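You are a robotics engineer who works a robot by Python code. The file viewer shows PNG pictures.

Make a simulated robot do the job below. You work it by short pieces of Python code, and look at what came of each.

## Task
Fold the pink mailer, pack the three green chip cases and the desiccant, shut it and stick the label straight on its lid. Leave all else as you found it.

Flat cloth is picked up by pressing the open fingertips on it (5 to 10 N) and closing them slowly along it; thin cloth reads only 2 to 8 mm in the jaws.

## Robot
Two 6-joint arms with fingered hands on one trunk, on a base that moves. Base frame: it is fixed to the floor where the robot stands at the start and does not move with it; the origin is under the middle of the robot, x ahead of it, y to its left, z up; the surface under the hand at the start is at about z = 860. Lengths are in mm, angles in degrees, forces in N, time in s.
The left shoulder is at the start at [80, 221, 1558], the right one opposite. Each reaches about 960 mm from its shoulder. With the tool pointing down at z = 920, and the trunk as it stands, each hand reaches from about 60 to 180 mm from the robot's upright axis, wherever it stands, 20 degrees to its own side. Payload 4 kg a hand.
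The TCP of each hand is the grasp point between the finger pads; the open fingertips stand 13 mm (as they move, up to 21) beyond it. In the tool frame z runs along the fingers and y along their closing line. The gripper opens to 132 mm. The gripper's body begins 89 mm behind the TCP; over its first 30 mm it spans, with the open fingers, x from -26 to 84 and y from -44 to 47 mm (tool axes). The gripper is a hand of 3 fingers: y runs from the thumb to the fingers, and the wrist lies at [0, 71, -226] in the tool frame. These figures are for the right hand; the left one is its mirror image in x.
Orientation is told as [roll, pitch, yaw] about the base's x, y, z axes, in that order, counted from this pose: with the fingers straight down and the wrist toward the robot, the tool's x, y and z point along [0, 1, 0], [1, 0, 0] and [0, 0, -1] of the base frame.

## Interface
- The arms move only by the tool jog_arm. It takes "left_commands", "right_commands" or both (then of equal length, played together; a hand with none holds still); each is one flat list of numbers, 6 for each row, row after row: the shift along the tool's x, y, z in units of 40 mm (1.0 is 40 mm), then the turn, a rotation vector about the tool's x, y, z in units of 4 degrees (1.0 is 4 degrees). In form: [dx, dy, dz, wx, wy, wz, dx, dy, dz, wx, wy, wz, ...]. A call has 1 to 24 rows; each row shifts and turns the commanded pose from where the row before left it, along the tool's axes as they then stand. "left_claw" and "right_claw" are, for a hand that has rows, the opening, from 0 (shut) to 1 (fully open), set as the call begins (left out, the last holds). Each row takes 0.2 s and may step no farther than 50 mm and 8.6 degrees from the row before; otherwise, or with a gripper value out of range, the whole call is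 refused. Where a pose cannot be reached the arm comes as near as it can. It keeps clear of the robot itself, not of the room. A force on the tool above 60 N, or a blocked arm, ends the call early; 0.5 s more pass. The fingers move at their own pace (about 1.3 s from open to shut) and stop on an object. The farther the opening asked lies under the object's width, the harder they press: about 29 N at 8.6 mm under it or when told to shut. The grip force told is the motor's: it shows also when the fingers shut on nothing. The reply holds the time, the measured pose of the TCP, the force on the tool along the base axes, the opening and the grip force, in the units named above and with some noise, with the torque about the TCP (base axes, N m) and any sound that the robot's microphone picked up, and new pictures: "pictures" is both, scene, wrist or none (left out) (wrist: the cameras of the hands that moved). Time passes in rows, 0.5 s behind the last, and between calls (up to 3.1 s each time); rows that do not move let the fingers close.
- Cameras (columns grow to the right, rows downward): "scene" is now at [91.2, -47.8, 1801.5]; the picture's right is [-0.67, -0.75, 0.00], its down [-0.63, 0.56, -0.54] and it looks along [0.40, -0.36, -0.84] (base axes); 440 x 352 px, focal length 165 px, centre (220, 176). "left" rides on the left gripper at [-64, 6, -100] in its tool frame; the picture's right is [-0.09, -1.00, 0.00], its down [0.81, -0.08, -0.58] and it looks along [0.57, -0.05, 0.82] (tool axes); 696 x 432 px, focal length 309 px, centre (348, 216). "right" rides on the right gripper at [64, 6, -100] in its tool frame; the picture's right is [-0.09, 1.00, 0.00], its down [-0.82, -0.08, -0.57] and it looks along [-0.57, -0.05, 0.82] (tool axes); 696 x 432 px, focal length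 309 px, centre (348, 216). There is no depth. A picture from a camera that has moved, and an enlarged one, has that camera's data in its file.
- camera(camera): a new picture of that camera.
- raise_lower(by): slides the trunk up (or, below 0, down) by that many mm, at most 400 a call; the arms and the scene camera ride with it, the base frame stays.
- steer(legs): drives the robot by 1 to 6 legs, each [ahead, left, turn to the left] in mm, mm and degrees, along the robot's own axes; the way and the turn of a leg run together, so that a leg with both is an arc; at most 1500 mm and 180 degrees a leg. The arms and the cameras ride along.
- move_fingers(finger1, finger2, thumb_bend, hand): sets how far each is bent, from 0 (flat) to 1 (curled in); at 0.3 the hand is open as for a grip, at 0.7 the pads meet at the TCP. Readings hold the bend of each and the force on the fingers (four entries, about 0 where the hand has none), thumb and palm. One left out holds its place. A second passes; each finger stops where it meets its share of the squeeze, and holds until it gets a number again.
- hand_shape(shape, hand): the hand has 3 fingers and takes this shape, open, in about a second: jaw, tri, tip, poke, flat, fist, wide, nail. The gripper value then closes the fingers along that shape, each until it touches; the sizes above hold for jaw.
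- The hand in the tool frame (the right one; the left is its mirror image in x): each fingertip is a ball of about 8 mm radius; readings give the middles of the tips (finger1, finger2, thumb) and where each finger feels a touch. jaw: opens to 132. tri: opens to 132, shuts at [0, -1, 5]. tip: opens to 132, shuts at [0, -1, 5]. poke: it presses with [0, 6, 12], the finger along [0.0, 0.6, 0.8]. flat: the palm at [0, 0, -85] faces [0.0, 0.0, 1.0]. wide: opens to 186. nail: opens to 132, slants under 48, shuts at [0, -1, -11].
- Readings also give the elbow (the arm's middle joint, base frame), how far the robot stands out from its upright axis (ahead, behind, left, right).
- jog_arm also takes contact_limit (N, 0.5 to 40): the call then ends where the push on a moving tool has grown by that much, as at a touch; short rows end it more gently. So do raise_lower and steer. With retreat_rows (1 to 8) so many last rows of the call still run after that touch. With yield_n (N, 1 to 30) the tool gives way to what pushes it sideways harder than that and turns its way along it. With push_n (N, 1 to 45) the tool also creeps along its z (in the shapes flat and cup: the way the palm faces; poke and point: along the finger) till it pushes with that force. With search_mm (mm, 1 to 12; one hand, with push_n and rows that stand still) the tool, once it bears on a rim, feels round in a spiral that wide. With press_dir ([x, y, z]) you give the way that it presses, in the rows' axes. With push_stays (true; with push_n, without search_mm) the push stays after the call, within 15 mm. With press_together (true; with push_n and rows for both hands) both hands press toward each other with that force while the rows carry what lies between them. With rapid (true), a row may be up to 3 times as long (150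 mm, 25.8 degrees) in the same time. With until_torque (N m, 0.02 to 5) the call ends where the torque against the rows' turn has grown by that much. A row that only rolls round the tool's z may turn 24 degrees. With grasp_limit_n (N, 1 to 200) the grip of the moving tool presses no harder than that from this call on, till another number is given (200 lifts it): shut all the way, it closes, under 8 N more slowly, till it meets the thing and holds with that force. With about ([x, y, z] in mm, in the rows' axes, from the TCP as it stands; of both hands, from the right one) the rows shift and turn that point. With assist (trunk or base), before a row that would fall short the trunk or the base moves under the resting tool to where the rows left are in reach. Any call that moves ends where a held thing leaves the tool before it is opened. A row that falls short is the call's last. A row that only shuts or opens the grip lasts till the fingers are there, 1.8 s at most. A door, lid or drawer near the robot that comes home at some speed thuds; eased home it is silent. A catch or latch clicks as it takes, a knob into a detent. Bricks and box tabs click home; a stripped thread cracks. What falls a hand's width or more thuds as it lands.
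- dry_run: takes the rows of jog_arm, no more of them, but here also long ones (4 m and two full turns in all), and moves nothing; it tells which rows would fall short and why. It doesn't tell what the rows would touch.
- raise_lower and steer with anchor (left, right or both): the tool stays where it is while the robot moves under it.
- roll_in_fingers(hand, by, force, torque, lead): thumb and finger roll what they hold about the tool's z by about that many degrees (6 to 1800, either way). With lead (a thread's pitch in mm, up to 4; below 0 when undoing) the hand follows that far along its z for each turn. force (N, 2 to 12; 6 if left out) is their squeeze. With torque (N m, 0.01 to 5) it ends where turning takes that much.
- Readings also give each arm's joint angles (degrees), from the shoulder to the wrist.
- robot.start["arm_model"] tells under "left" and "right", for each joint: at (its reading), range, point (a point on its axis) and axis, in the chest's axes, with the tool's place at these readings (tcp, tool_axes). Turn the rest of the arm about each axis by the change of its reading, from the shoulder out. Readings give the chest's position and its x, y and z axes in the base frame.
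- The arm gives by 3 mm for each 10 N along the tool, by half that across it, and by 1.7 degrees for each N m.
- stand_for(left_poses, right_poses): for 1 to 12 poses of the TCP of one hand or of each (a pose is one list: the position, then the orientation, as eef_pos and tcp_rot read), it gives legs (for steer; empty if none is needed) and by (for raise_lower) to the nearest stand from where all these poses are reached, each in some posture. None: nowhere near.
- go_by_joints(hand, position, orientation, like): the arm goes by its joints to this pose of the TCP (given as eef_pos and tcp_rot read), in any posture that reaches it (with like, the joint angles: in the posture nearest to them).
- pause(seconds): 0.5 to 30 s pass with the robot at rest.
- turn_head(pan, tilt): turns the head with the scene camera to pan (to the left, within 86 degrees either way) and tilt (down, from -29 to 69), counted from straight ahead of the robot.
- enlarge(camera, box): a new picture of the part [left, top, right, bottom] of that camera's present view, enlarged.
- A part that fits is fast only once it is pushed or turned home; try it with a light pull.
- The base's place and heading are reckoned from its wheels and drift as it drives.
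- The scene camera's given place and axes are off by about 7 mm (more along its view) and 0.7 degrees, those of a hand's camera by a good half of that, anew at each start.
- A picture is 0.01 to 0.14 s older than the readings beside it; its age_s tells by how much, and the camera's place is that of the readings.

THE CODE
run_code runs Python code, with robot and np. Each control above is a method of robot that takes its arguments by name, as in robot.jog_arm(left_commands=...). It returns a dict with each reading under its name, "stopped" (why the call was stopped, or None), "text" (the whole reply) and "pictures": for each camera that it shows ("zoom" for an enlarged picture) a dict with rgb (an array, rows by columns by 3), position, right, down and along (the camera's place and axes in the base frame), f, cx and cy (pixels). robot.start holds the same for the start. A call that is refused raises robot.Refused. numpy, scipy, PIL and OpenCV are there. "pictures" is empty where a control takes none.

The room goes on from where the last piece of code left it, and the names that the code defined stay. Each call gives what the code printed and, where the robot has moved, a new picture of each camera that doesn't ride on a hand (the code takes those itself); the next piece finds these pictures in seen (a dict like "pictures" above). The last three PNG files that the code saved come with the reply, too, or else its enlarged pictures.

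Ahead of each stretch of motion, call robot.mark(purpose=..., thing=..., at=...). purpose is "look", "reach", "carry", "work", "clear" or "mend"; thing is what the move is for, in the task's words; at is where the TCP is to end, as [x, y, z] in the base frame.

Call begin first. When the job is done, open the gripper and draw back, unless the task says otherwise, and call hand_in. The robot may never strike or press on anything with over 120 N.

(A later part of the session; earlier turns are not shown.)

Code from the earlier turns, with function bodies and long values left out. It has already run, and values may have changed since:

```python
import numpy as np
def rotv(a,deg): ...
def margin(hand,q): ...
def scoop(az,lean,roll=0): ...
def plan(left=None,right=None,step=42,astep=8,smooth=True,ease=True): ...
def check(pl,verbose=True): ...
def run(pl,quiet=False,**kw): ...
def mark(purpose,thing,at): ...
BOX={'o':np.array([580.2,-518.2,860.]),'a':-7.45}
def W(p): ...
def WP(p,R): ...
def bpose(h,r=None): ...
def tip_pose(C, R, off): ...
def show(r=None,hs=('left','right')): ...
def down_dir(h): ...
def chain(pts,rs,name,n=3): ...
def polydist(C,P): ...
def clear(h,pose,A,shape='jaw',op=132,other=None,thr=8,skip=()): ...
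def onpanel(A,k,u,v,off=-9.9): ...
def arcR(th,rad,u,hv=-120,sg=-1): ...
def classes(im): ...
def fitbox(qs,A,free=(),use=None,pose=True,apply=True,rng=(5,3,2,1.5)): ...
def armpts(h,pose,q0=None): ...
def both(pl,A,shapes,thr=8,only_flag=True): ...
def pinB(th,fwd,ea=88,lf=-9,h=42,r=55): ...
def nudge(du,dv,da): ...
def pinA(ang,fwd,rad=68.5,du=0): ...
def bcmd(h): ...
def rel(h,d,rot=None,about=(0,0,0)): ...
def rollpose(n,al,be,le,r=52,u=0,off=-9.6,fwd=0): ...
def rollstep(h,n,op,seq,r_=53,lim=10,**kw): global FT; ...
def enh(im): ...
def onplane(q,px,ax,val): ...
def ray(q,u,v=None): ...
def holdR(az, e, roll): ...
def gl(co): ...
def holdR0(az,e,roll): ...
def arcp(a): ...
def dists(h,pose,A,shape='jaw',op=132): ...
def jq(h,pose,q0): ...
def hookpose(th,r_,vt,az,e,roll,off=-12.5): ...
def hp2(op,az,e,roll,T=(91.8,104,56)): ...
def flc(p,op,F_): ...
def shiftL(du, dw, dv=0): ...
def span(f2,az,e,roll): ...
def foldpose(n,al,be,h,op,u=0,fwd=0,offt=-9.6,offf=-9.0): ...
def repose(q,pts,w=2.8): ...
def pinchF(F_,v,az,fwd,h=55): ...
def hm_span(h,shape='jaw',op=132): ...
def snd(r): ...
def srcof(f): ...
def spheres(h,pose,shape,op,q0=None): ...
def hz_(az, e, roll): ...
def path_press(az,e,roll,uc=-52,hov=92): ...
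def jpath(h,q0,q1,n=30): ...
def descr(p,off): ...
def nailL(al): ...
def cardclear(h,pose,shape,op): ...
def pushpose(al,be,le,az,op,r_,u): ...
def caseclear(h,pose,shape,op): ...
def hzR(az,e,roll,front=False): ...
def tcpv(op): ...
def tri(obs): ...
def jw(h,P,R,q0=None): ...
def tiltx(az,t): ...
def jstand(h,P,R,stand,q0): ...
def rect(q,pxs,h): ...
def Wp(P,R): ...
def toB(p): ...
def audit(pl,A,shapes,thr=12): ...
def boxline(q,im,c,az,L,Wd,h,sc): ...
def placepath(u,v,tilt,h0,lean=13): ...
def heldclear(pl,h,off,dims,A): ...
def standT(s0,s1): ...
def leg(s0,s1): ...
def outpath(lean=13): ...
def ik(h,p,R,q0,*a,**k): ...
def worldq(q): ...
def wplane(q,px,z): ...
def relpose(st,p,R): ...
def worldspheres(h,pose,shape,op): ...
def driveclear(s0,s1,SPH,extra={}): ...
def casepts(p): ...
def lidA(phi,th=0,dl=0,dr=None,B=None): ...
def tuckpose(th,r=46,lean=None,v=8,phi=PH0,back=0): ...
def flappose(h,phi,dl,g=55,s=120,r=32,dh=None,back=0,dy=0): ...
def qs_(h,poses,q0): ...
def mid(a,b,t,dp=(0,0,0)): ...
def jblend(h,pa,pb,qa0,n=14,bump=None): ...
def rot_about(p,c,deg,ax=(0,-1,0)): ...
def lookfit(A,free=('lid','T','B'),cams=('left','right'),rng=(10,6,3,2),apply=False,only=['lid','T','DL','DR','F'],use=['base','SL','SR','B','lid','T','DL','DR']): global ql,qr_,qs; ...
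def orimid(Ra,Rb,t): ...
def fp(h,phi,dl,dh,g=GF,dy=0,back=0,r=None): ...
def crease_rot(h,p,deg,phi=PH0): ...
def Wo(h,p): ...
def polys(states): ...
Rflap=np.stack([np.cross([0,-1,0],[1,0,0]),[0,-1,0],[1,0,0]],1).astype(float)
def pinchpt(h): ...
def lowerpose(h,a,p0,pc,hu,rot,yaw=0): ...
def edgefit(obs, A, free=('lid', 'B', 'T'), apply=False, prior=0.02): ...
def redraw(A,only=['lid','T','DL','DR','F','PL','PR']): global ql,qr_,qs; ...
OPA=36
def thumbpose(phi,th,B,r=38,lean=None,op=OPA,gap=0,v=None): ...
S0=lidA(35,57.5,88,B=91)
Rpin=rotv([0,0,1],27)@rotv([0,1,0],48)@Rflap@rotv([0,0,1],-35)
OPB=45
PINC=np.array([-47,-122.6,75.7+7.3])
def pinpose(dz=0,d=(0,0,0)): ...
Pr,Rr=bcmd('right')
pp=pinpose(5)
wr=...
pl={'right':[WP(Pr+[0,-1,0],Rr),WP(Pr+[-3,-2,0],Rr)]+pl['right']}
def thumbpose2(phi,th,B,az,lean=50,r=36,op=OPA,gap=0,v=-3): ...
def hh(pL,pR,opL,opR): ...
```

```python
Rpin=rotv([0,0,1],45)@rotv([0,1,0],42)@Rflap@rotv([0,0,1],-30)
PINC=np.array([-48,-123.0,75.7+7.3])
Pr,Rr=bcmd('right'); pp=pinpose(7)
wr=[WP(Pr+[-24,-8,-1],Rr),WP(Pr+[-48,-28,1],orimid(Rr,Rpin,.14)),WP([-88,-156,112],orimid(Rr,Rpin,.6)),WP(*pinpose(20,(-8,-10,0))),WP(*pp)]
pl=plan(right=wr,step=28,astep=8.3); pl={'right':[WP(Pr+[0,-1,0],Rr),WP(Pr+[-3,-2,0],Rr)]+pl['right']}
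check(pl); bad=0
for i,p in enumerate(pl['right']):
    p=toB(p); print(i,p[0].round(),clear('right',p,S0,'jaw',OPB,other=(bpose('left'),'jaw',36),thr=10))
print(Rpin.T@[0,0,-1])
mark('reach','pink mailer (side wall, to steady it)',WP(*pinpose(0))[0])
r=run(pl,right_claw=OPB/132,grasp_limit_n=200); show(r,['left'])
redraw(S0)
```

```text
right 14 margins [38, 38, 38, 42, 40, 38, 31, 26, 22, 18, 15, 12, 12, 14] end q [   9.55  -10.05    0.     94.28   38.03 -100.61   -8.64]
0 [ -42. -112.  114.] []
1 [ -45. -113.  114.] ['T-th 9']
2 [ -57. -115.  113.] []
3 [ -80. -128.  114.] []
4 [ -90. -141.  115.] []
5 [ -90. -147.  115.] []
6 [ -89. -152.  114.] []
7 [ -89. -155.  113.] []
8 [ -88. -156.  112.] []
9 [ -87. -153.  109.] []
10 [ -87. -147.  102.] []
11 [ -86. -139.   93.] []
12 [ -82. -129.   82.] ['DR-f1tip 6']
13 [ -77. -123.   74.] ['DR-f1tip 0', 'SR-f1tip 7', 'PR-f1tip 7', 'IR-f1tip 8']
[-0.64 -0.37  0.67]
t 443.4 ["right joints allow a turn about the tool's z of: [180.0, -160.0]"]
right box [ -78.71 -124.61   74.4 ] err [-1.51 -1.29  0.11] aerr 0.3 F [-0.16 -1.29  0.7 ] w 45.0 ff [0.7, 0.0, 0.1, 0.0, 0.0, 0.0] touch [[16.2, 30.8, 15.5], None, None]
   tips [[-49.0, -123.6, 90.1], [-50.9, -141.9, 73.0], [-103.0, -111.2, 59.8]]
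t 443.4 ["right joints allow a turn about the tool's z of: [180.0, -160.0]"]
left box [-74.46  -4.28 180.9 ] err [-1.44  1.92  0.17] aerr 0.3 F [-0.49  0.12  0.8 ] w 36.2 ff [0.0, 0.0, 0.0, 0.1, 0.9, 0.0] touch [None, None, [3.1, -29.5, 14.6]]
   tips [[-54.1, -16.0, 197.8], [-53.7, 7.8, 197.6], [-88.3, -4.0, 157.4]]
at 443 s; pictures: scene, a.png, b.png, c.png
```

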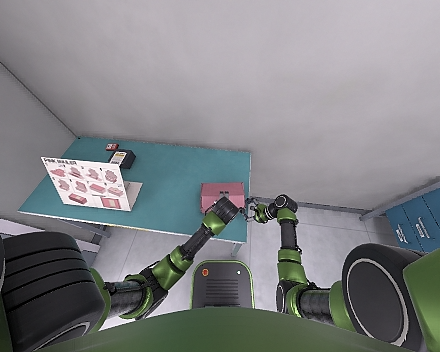

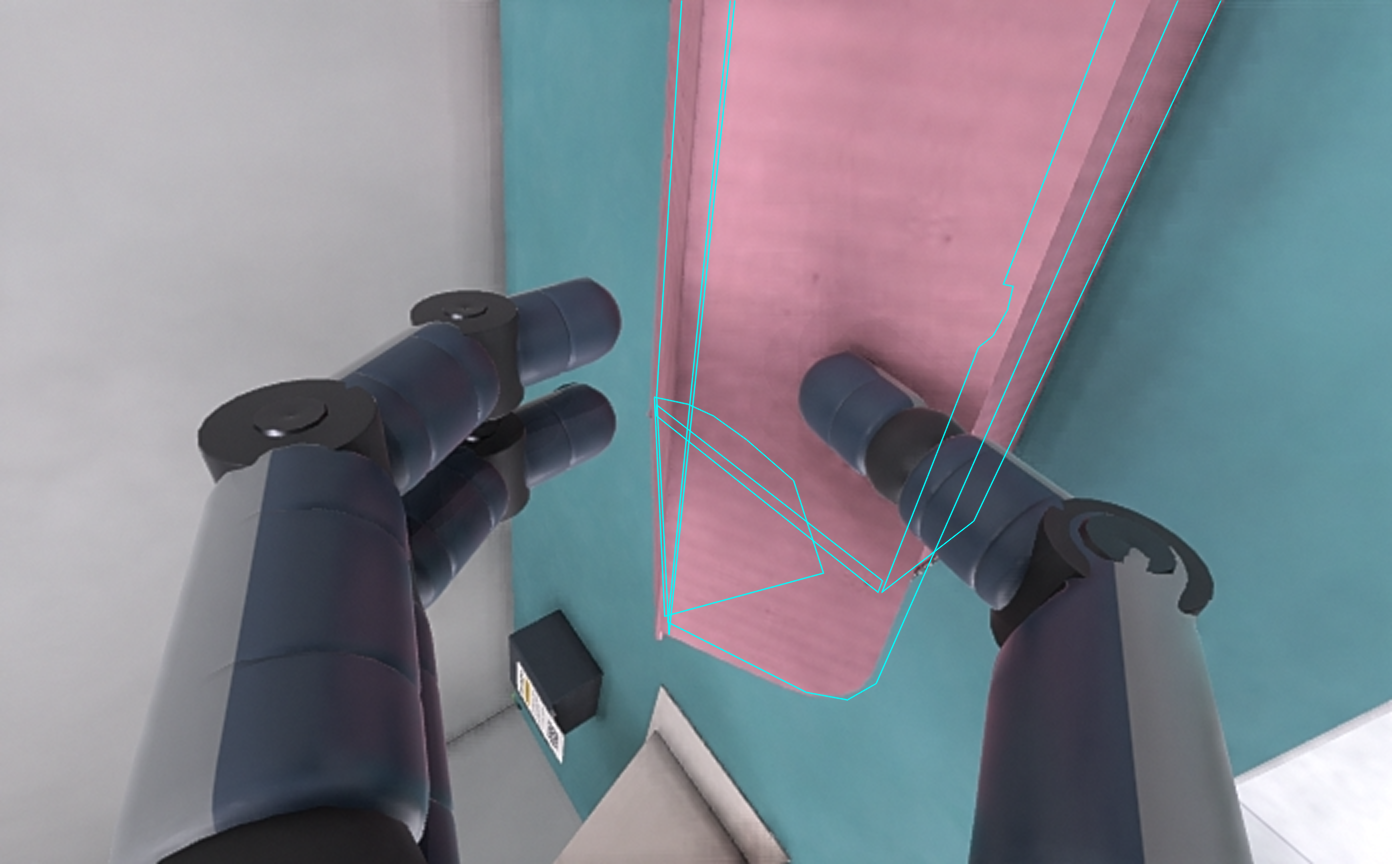

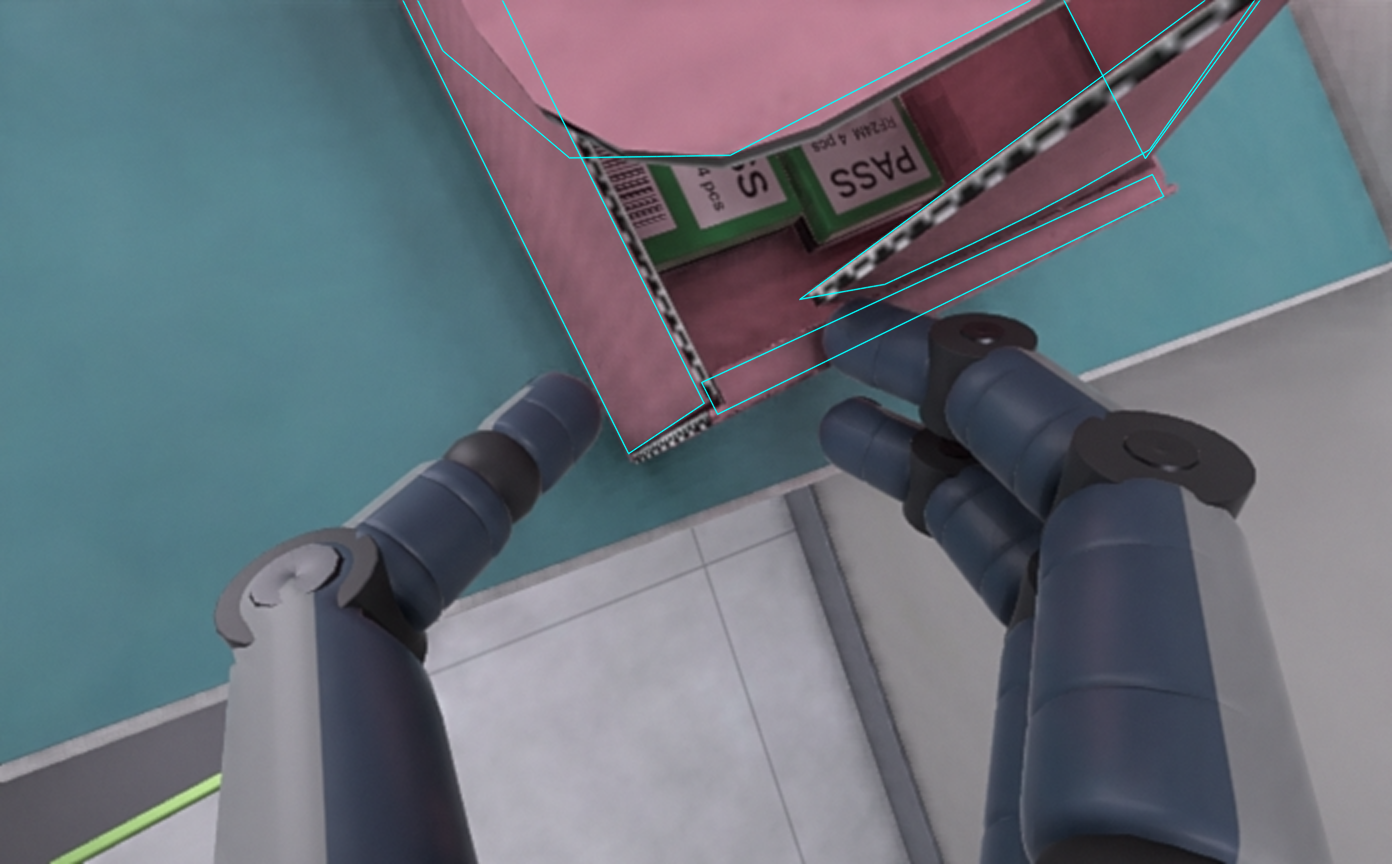

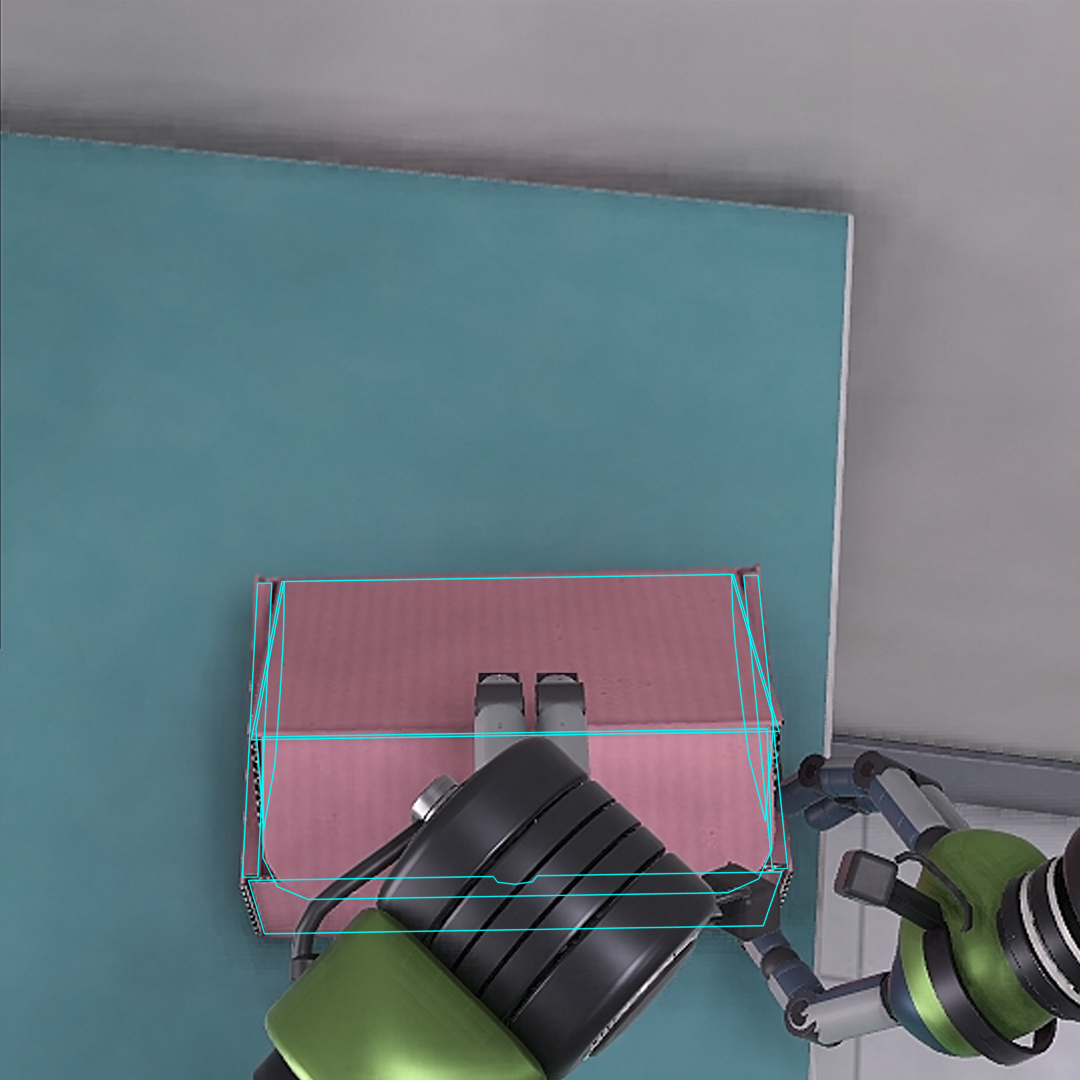

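```python
Pr,Rr=bcmd('right')
mark('work','pink mailer (steady the side wall)',WP(Pr+[-2,-0.8,-5],Rr)[0])
pl={'right':[WP(Pr+[-2,-0.8,-3],Rr)]*6}
r=run(pl,push_n=15,press_dir=down_dir('right'),push_stays=True)
t=r['right_touch'][0]; 
if t: P_,R_m=bpose('right'); print(P_+R_m@np.array(t))
redraw(S0)
```

```text
t 445.2 ["right joints allow a turn about the tool's z of: [180.0, -160.0]"]
right box [ -79.43 -125.18   66.  ] err [-0.24 -1.05 -5.29] aerr 1.7 F [-1.58 -0.58 11.34] w 45.7 ff [16.3, 0.1, 0.0, 0.0, 0.1, 0.2] touch [[7.2, 33.3, 13.9], None, None]
   tips [[-47.6, -124.7, 82.5], [-51.6, -142.5, 65.3], [-103.4, -111.7, 50.9]]
[ -43.68 -124.85   74.71]
at 445 s; pictures: scene, a.png, b.png, c.png
```

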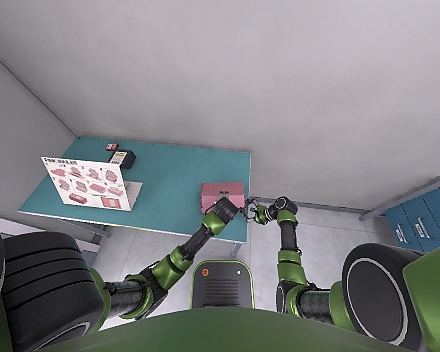

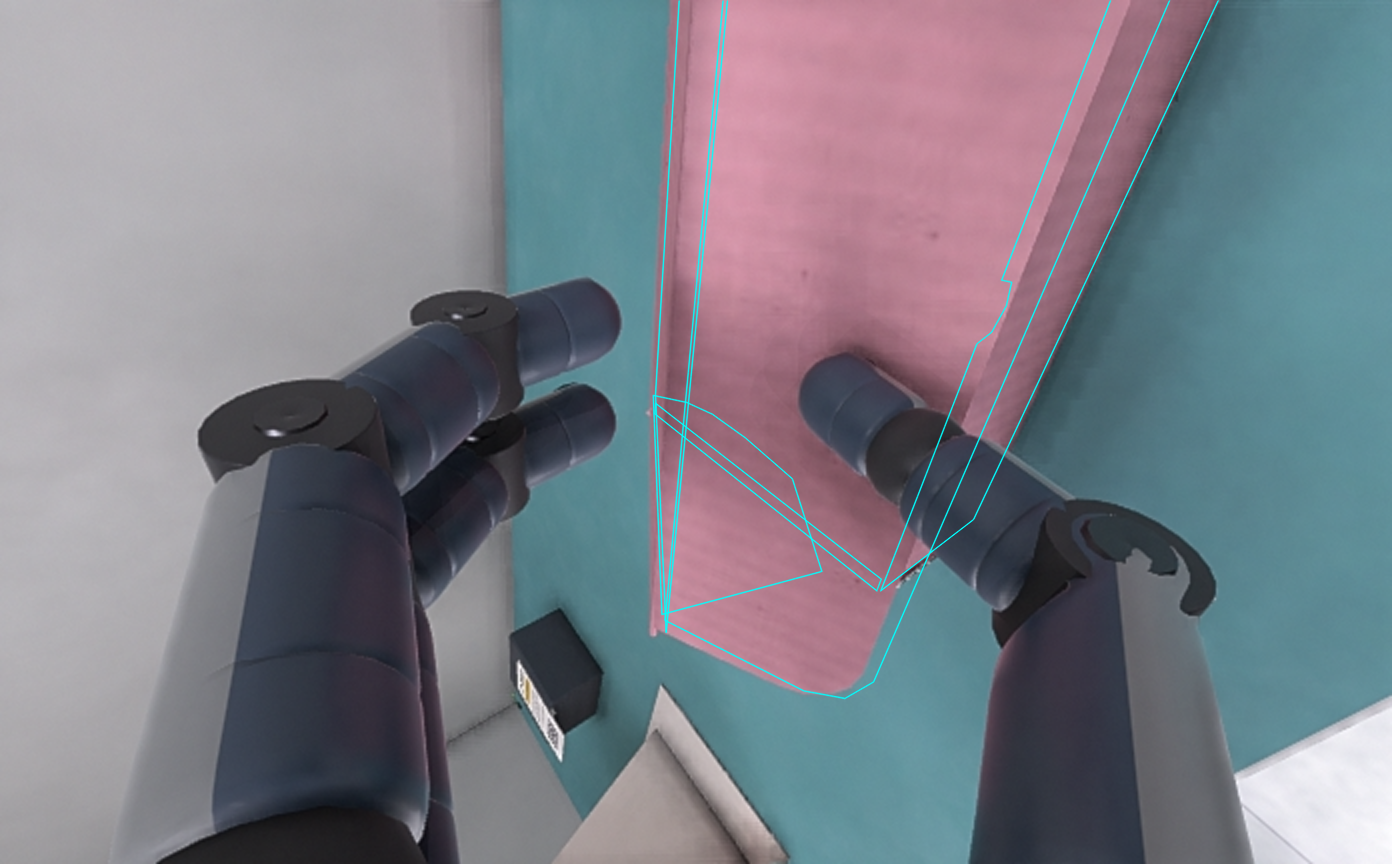

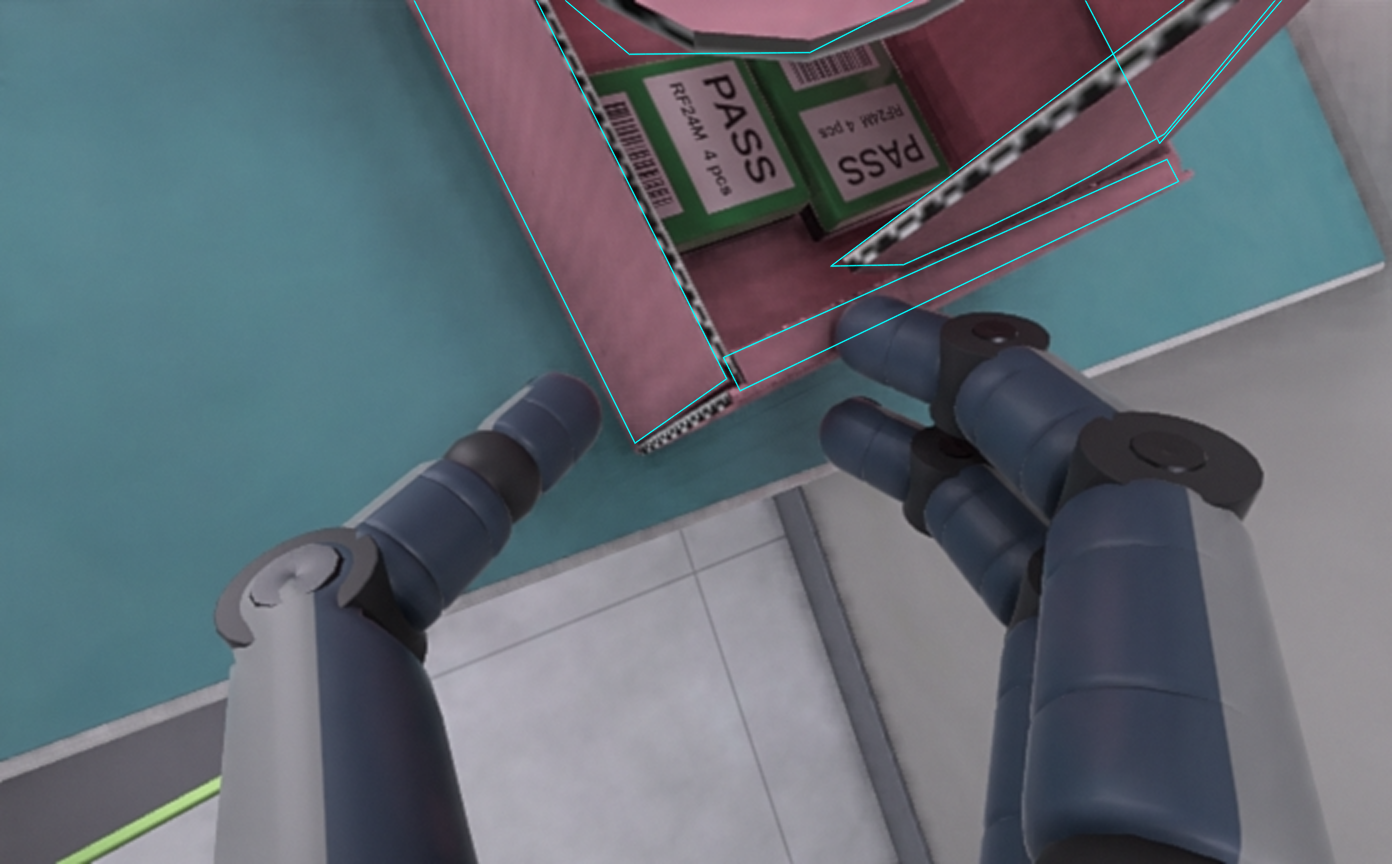

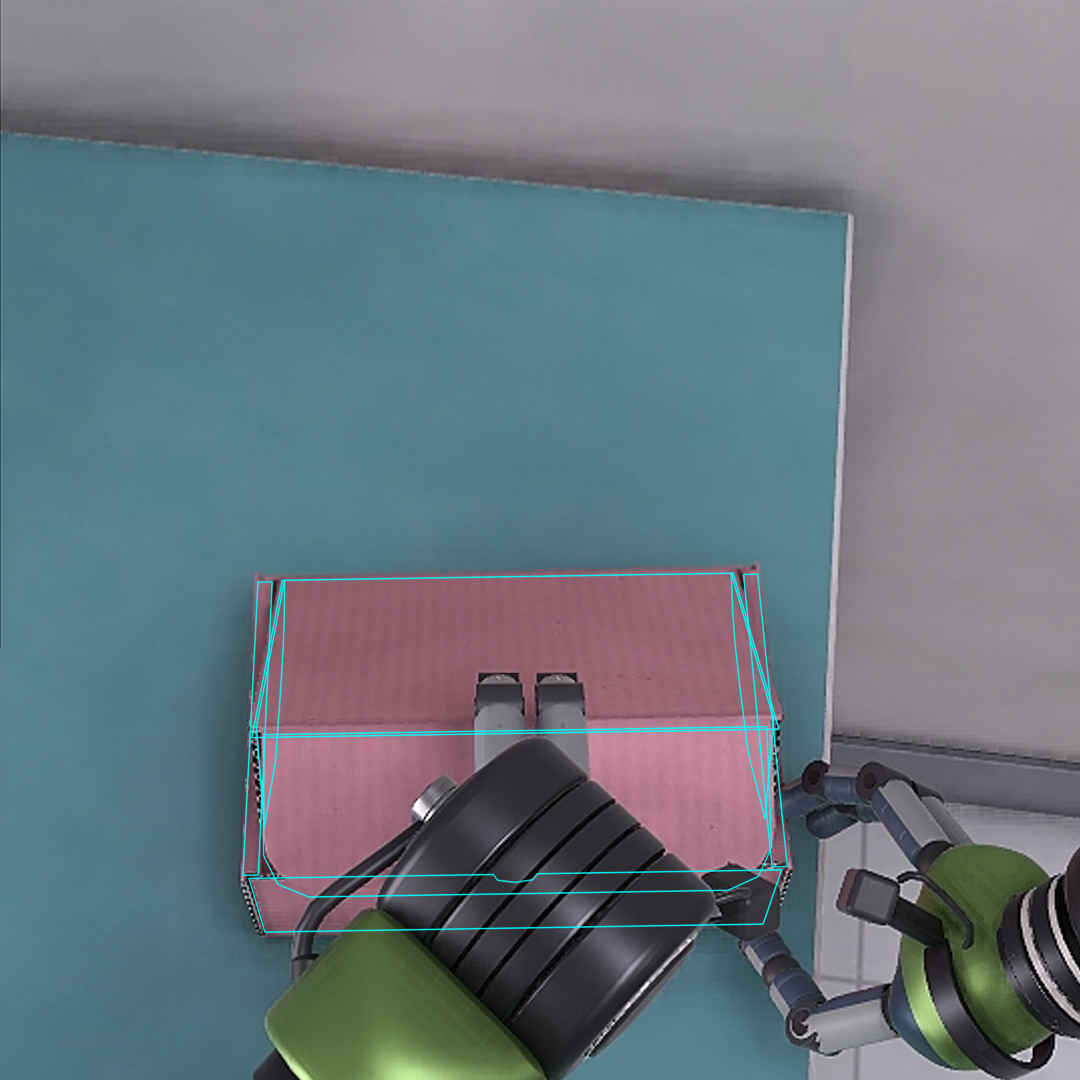

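```python
OL=np.array([-1.4,1.9,0.3])
seq=[(36,66,90.5,0),(35.5,74,90,-2),(35,83,89,-4),(34,91,87.5,-6),(33,98,86.5,-8),(31.5,101.5,86,-10),(30.5,102,86,-10)]
ps=[thumbpose2(ph,th,B,az,r=38,v=-4) for ph,th,B,az in seq]
print([ (p[0]+p[1]@[0,-26.5,4]).round(1).tolist() for p in ps])
pl={'left':[WP(p[0]-OL,p[1]) for p in ps]}; pl['left']+=[pl['left'][-1]]
check(pl); print([hh(p,bpose('right'),36,45)[:3] for p in ps])
mark('work','pink mailer (tuck flap)',pl['left'][-1][0])
r=run(pl); show(r,['right'])
redraw(lidA(30.5,102,88,B=86))
```

```text
[[-84.0, -4.0, 154.2], [-82.2, -4.0, 147.6], [-78.6, -4.0, 140.8], [-74.4, -4.0, 133.6], [-70.7, -4.0, 127.6], [-69.5, -4.0, 122.0], [-70.0, -4.0, 119.1]]
left 8 margins [17, 18, 20, 21, 22, 24, 24, 24] end q [-39.45  -7.55   0.   106.59  -4.88 -90.52  30.11]
[('cam', 'cam', 54), ('cam', 'cam', 51), ('cam', 'cam', 48), ('cam', 'cam', 45), ('cam', 'cam', 44), ('cam', 'cam', 43), ('cam', 'cam', 42)]
t 447.3 ["left joints allow a turn about the tool's z of: [220.0, -120.0]"]
left box [-57.68  -7.45 143.9 ] err [-2.83  0.87  2.19] aerr 0.2 F [-3.2   0.05  3.7 ] w 36.8 ff [0.5, 0.1, 0.0, 0.0, 3.8, 0.0] touch [[-12.0, 18.2, 6.1], None, [5.0, -30.0, 14.8]]
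   tips [[-39.6, -22.5, 160.7], [-35.1, 0.8, 160.6], [-72.9, -4.4, 119.3]]
t 447.3 ["left joints allow a turn about the tool's z of: [220.0, -120.0]"]
right box [ -78.18 -126.34   66.4 ] err [ 1.01 -2.21 -4.89] aerr 1.6 F [ 2.53 -1.52 15.3 ] w 44.9 ff [15.0, 0.1, 0.0, 0.0, 0.0, 0.1] touch [[6.6, 31.1, 14.9], None, None]
   tips [[-49.5, -126.2, 83.1], [-50.4, -143.7, 65.7], [-102.1, -112.9, 51.3]]
at 447 s; pictures: scene, a.png, b.png, c.png
```

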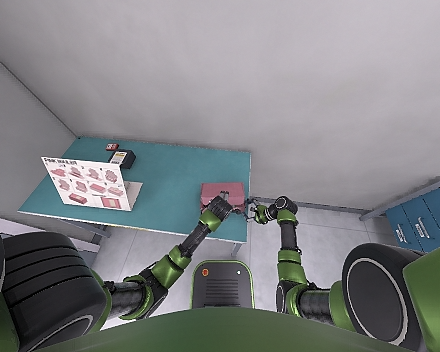

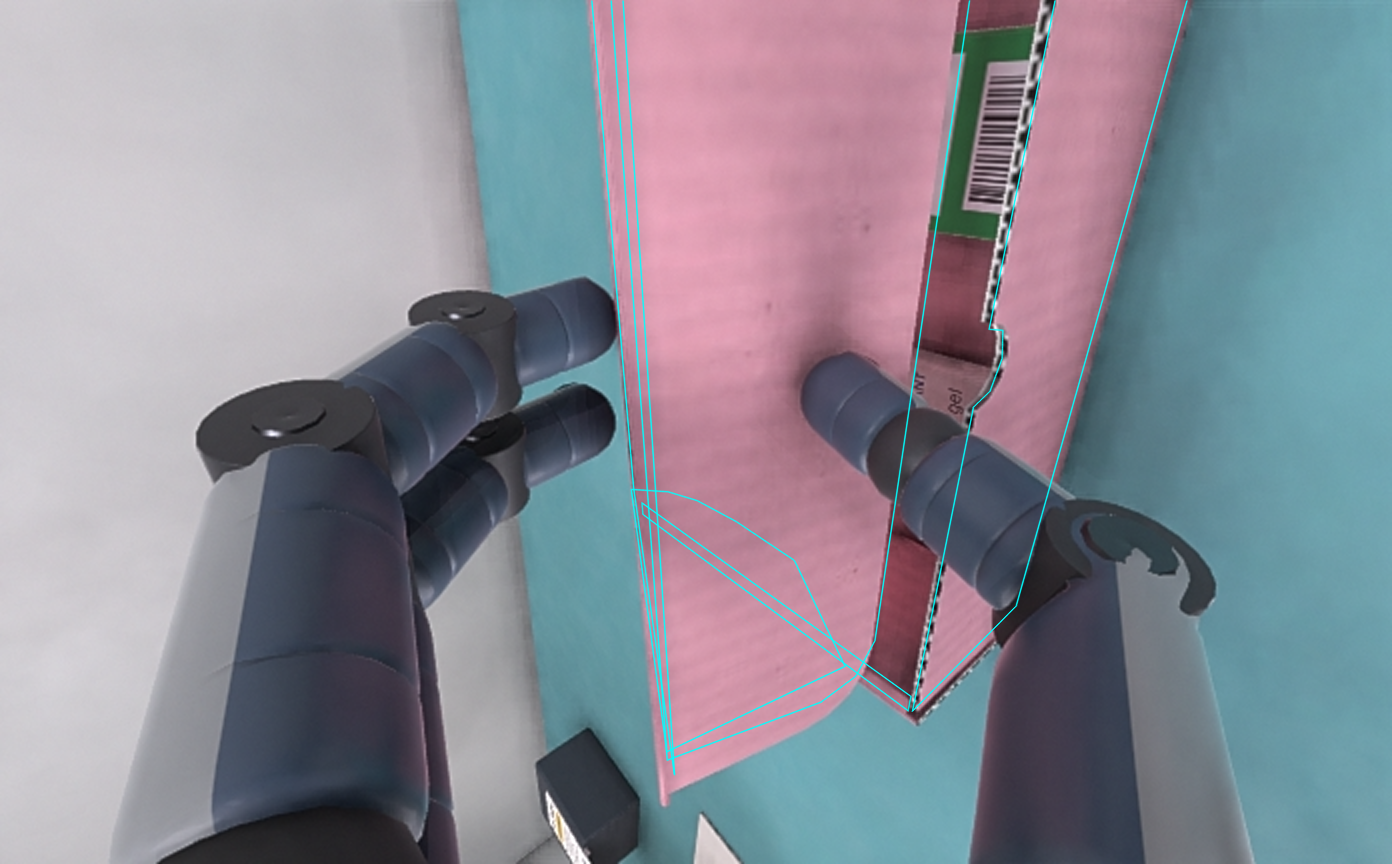

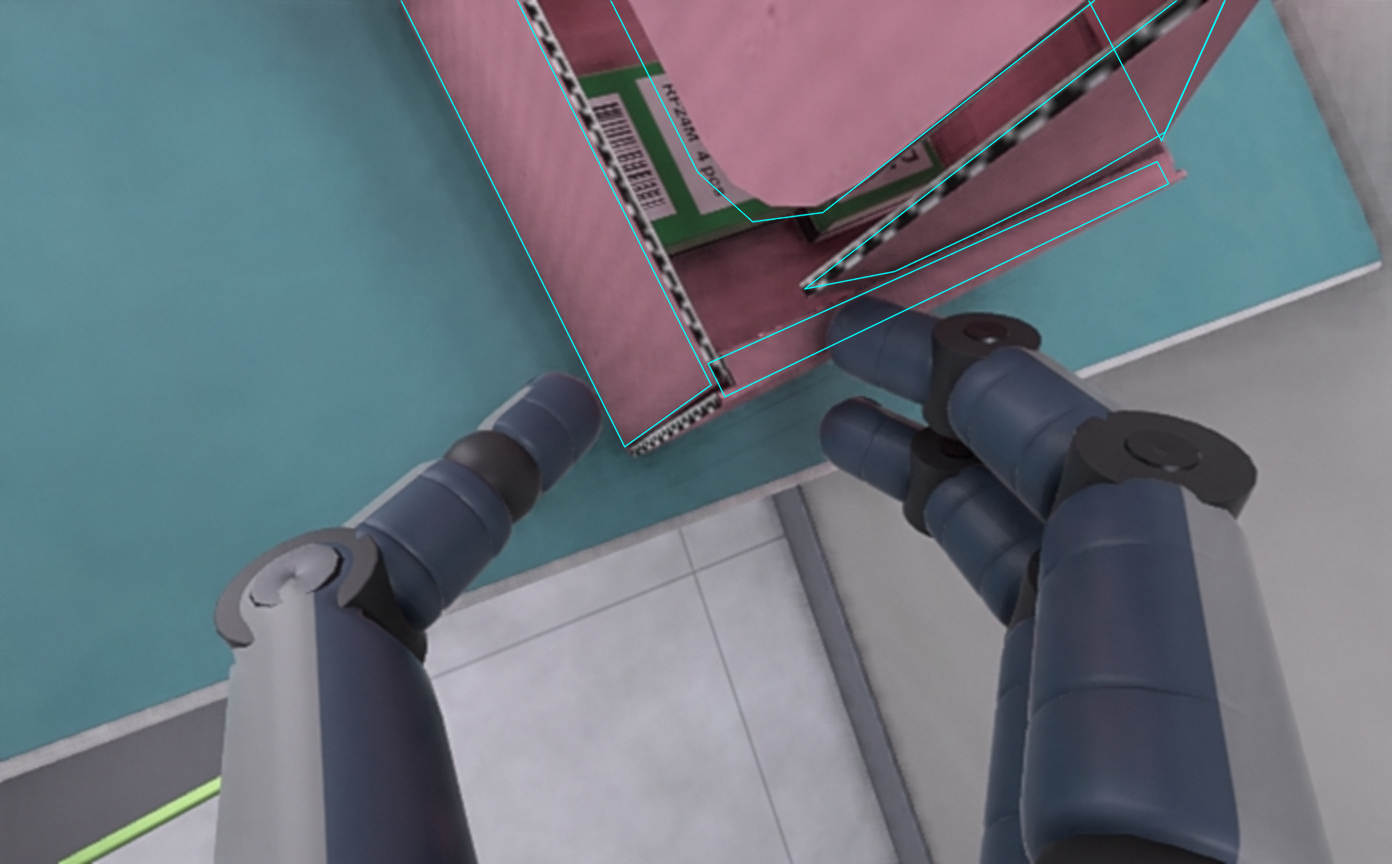

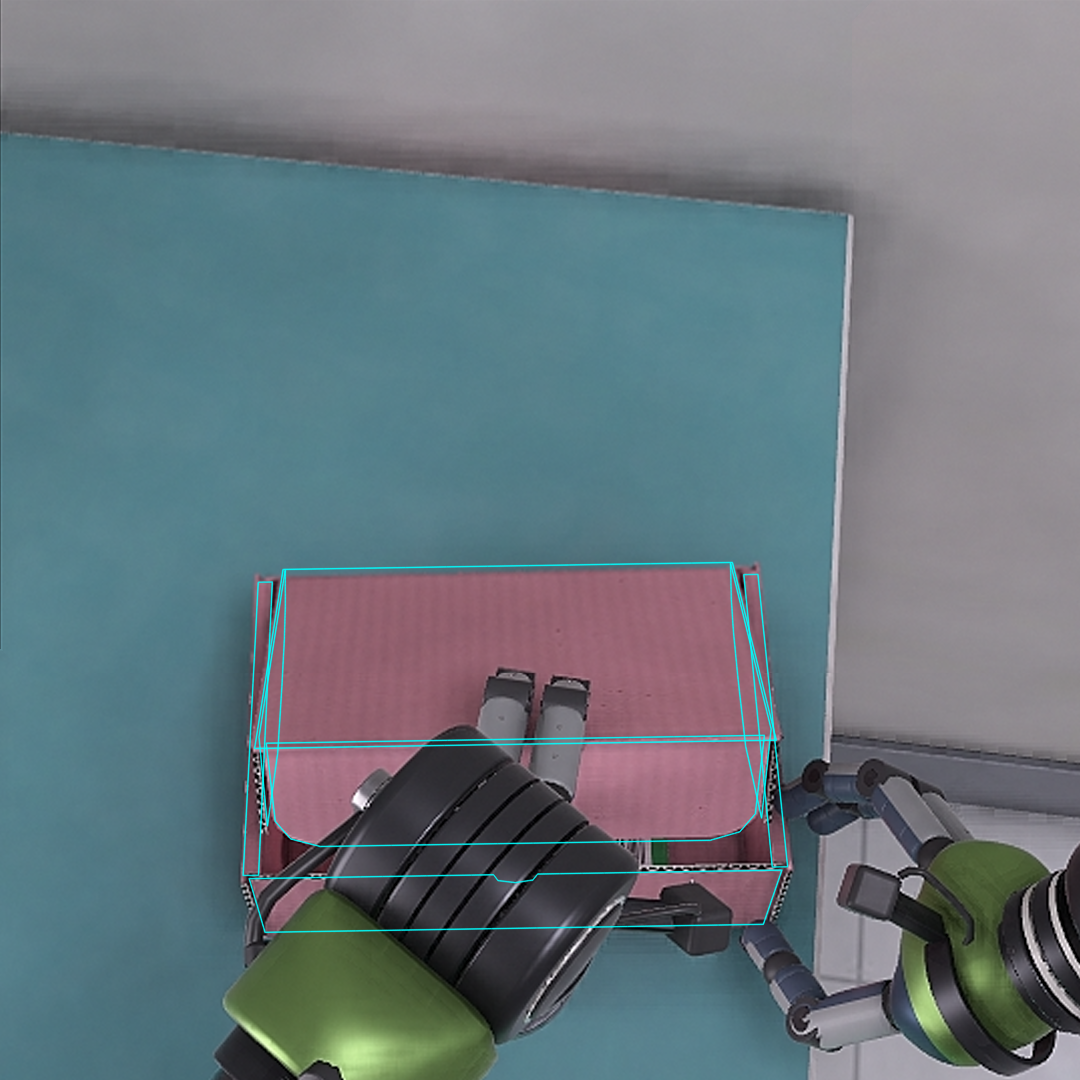

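```python
OL=np.array([-1.8,1.2,1.8])
seq=[(29,102,86.5),(26,102,86.5),(23,101.5,86.5),(21,101,86.5),(20.2,101,86.5)]
ps=[thumbpose2(ph,th,B,-10,r=38,v=-4) for ph,th,B in seq]
print([ (p[0]+p[1]@[0,-26.5,4]).round(1).tolist() for p in ps])
pl={'left':[WP(p[0]-OL,p[1]) for p in ps]}; pl['left']+=[pl['left'][-1]]
mark('work','pink mailer (lid)',pl['left'][-1][0])
r=run(pl); show(r,['right'])
redraw(lidA(20.2,101,88,B=86.5))
```

```text
[[-71.8, -4.0, 115.1], [-73.7, -4.0, 106.9], [-75.6, -4.0, 98.8], [-76.7, -4.0, 93.3], [-76.9, -4.0, 91.1]]
t 449.1 ["left joints allow a turn about the tool's z of: [220.0, -120.0]"]
left box [-63.23  -6.2  113.9 ] err [-1.87  1.43  1.74] aerr 0.1 F [-2.87 -1.37  3.6 ] w 38.3 ff [3.0, 1.2, 0.0, 0.0, 3.6, 0.0] touch [[-11.9, 20.8, 7.5], [10.4, 19.7, 6.8], [4.1, -27.7, 12.9]]
   tips [[-44.5, -21.8, 131.5], [-40.6, 2.2, 130.5], [-78.4, -3.2, 89.3]]
t 449.1 ["left joints allow a turn about the tool's z of: [220.0, -120.0]"]
right box [ -77.99 -126.45   66.4 ] err [ 1.21 -2.32 -4.89] aerr 1.6 F [ 2.53 -1.52 14.2 ] w 45.1 ff [15.3, 0.0, 0.1, 0.0, 0.0, 0.0] touch [[6.7, 30.3, 13.9], None, None]
   tips [[-49.3, -126.3, 83.1], [-50.2, -143.8, 65.7], [-101.9, -113.0, 51.3]]
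at 449 s; pictures: scene, a.png, b.png, c.png
```

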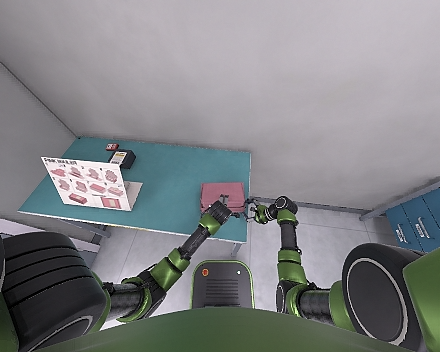

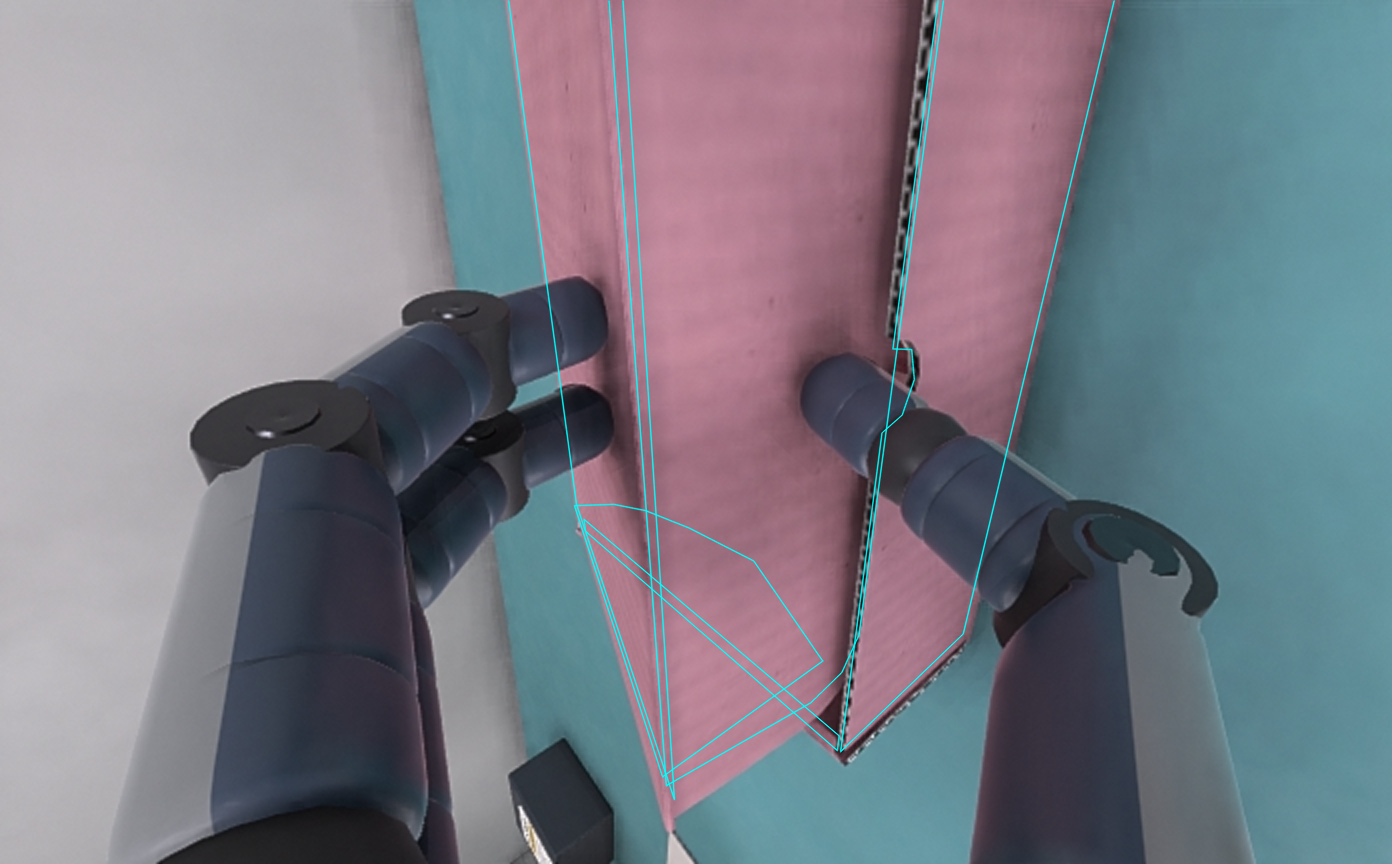

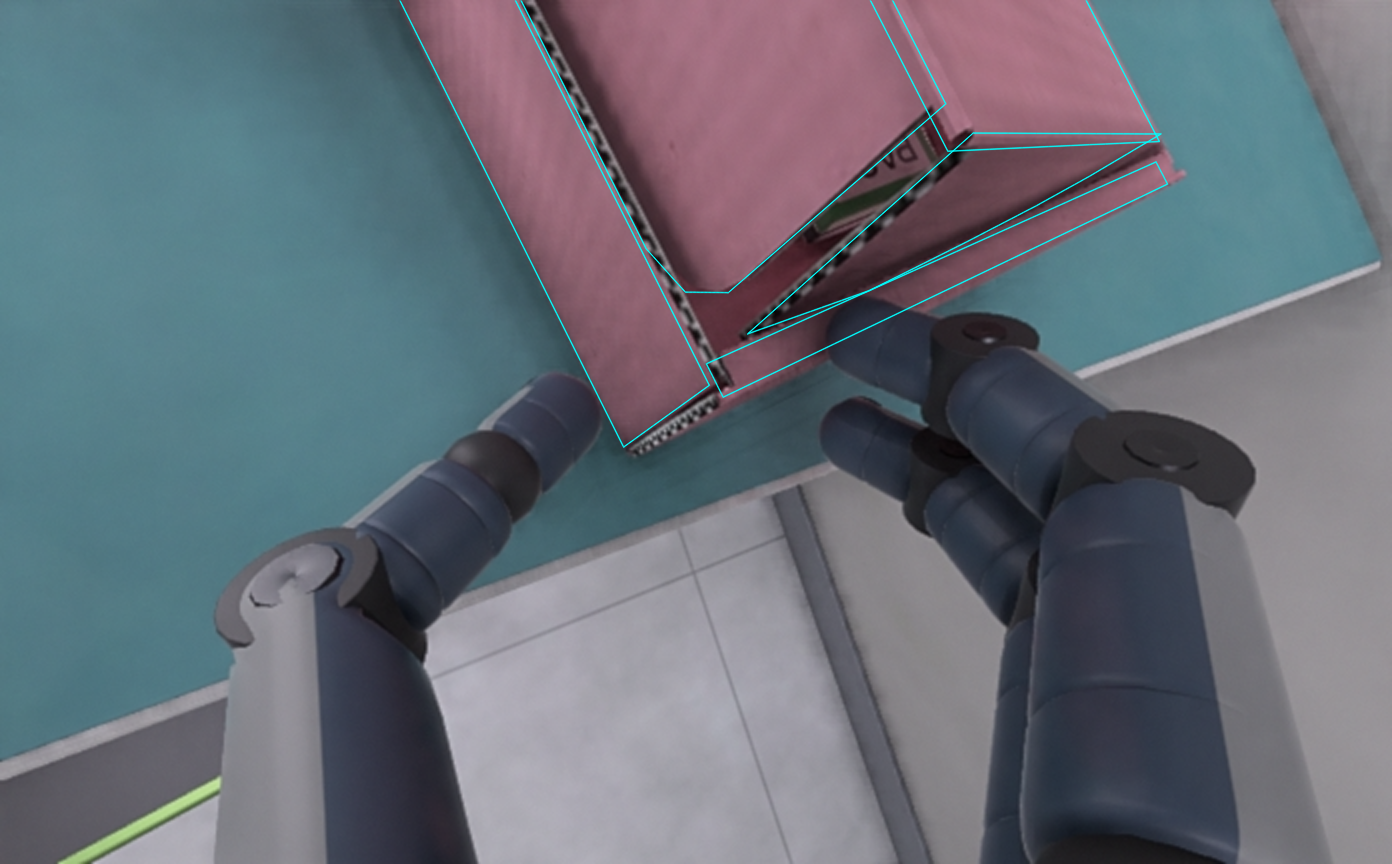

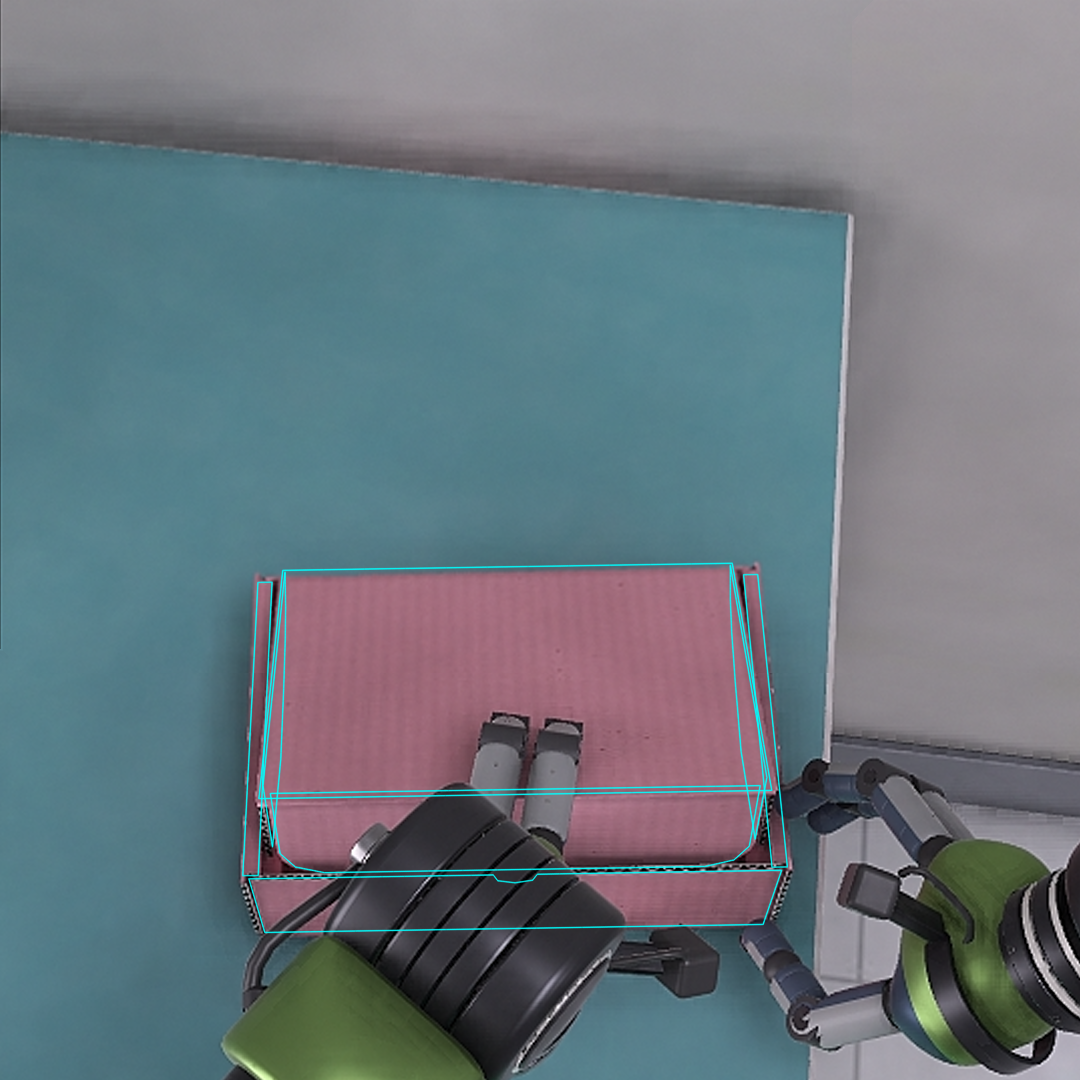

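```python
OPC=48
def lidpress(al,lean,az=-10,v=-10,dz=0):
    C=np.array([84-138.9*np.cos(np.radians(al)),v,73.5+138.9*np.sin(np.radians(al))+dz]); return tip_pose(C,scoop(az,lean),[0,OPC/2+8.5,5])
seq=[(24.4,46,-10),(23.5,40,-10),(21,35,-9),(17,33,-8),(12,33,-6),(8,33,-5),(5.5,33,-5)]
ps=[lidpress(*s) for s in seq]
for s,p in zip(seq,ps): print(p[0].round(1),clear('left',p,lidA(s[0]-3.4,92,88,B=86.5),'jaw',OPC,thr=9,skip=('lid','T')),hh(p,bpose('right'),OPC,45))
pl={'left':[WP(p[0]-OL,p[1]) for p in ps]}; pl['left']+=[pl['left'][-1]]
res_=check(pl)
if min(res_['left'][0])>4:
    r=run(pl,left_claw=OPC/132); show(r,['right'])
    redraw(lidA(2,86,88,B=86.5))
```

```text
[-68.3  -5.5 111. ] ['F-thtip 5'] ('cam', 'cam', 38, 24, 16)
[-71.1  -5.1 111.8] [] ('cam', 'cam', 37, 17, 16)
[-74.8  -5.4 108.7] [] ('cam', 'cam', 34, 12, 16)
[-78.5  -5.8 100.6] [] ('cam', 'cam', 31, 11, 16)
[-81.7  -6.9  88.9] [] ('cam', 'cam', 27, 14, 16)
[-83.4  -7.4  79.3] [] ('cam', 'cam', 26, 15, 16)
[-84.1  -7.4  73.3] [] ('cam', 'cam', 27, 16, 16)
left 8 margins [25, 17, 12, 12, 14, 16, 17, 17] end q [-37.99  -1.82   0.    93.8    4.13 -97.88  34.4 ]
t 451.5 ["left joints allow a turn about the tool's z of: [210.0, -120.0]"]
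left box [-82.99  -6.99  73.4 ] err [-0.66  1.6   1.89] aerr 0.7 F [1.08 1.75 3.3 ] w 47.8 ff [1.2, 2.0, 0.0, 0.1, 0.0, 0.0] touch [[-13.4, 30.9, 14.3], [10.8, 32.1, 13.7], None]
   tips [[-55.3, -22.1, 87.1], [-52.2, 3.4, 87.1], [-107.3, -4.9, 53.0]]
t 451.5 ["left joints allow a turn about the tool's z of: [210.0, -120.0]"]
right box [ -77.99 -126.55   67.6 ] err [ 1.2  -2.42 -3.69] aerr 1.7 F [ 2.6  -2.12 17.1 ] w 45.0 ff [17.0, 0.1, 0.0, 0.1, 0.0, 0.0] touch [[6.9, 30.2, 14.7], None, None]
   tips [[-50.2, -127.0, 83.2], [-50.2, -143.9, 66.9], [-101.9, -113.1, 52.5]]
at 452 s; pictures: scene, a.png, b.png, c.png
```

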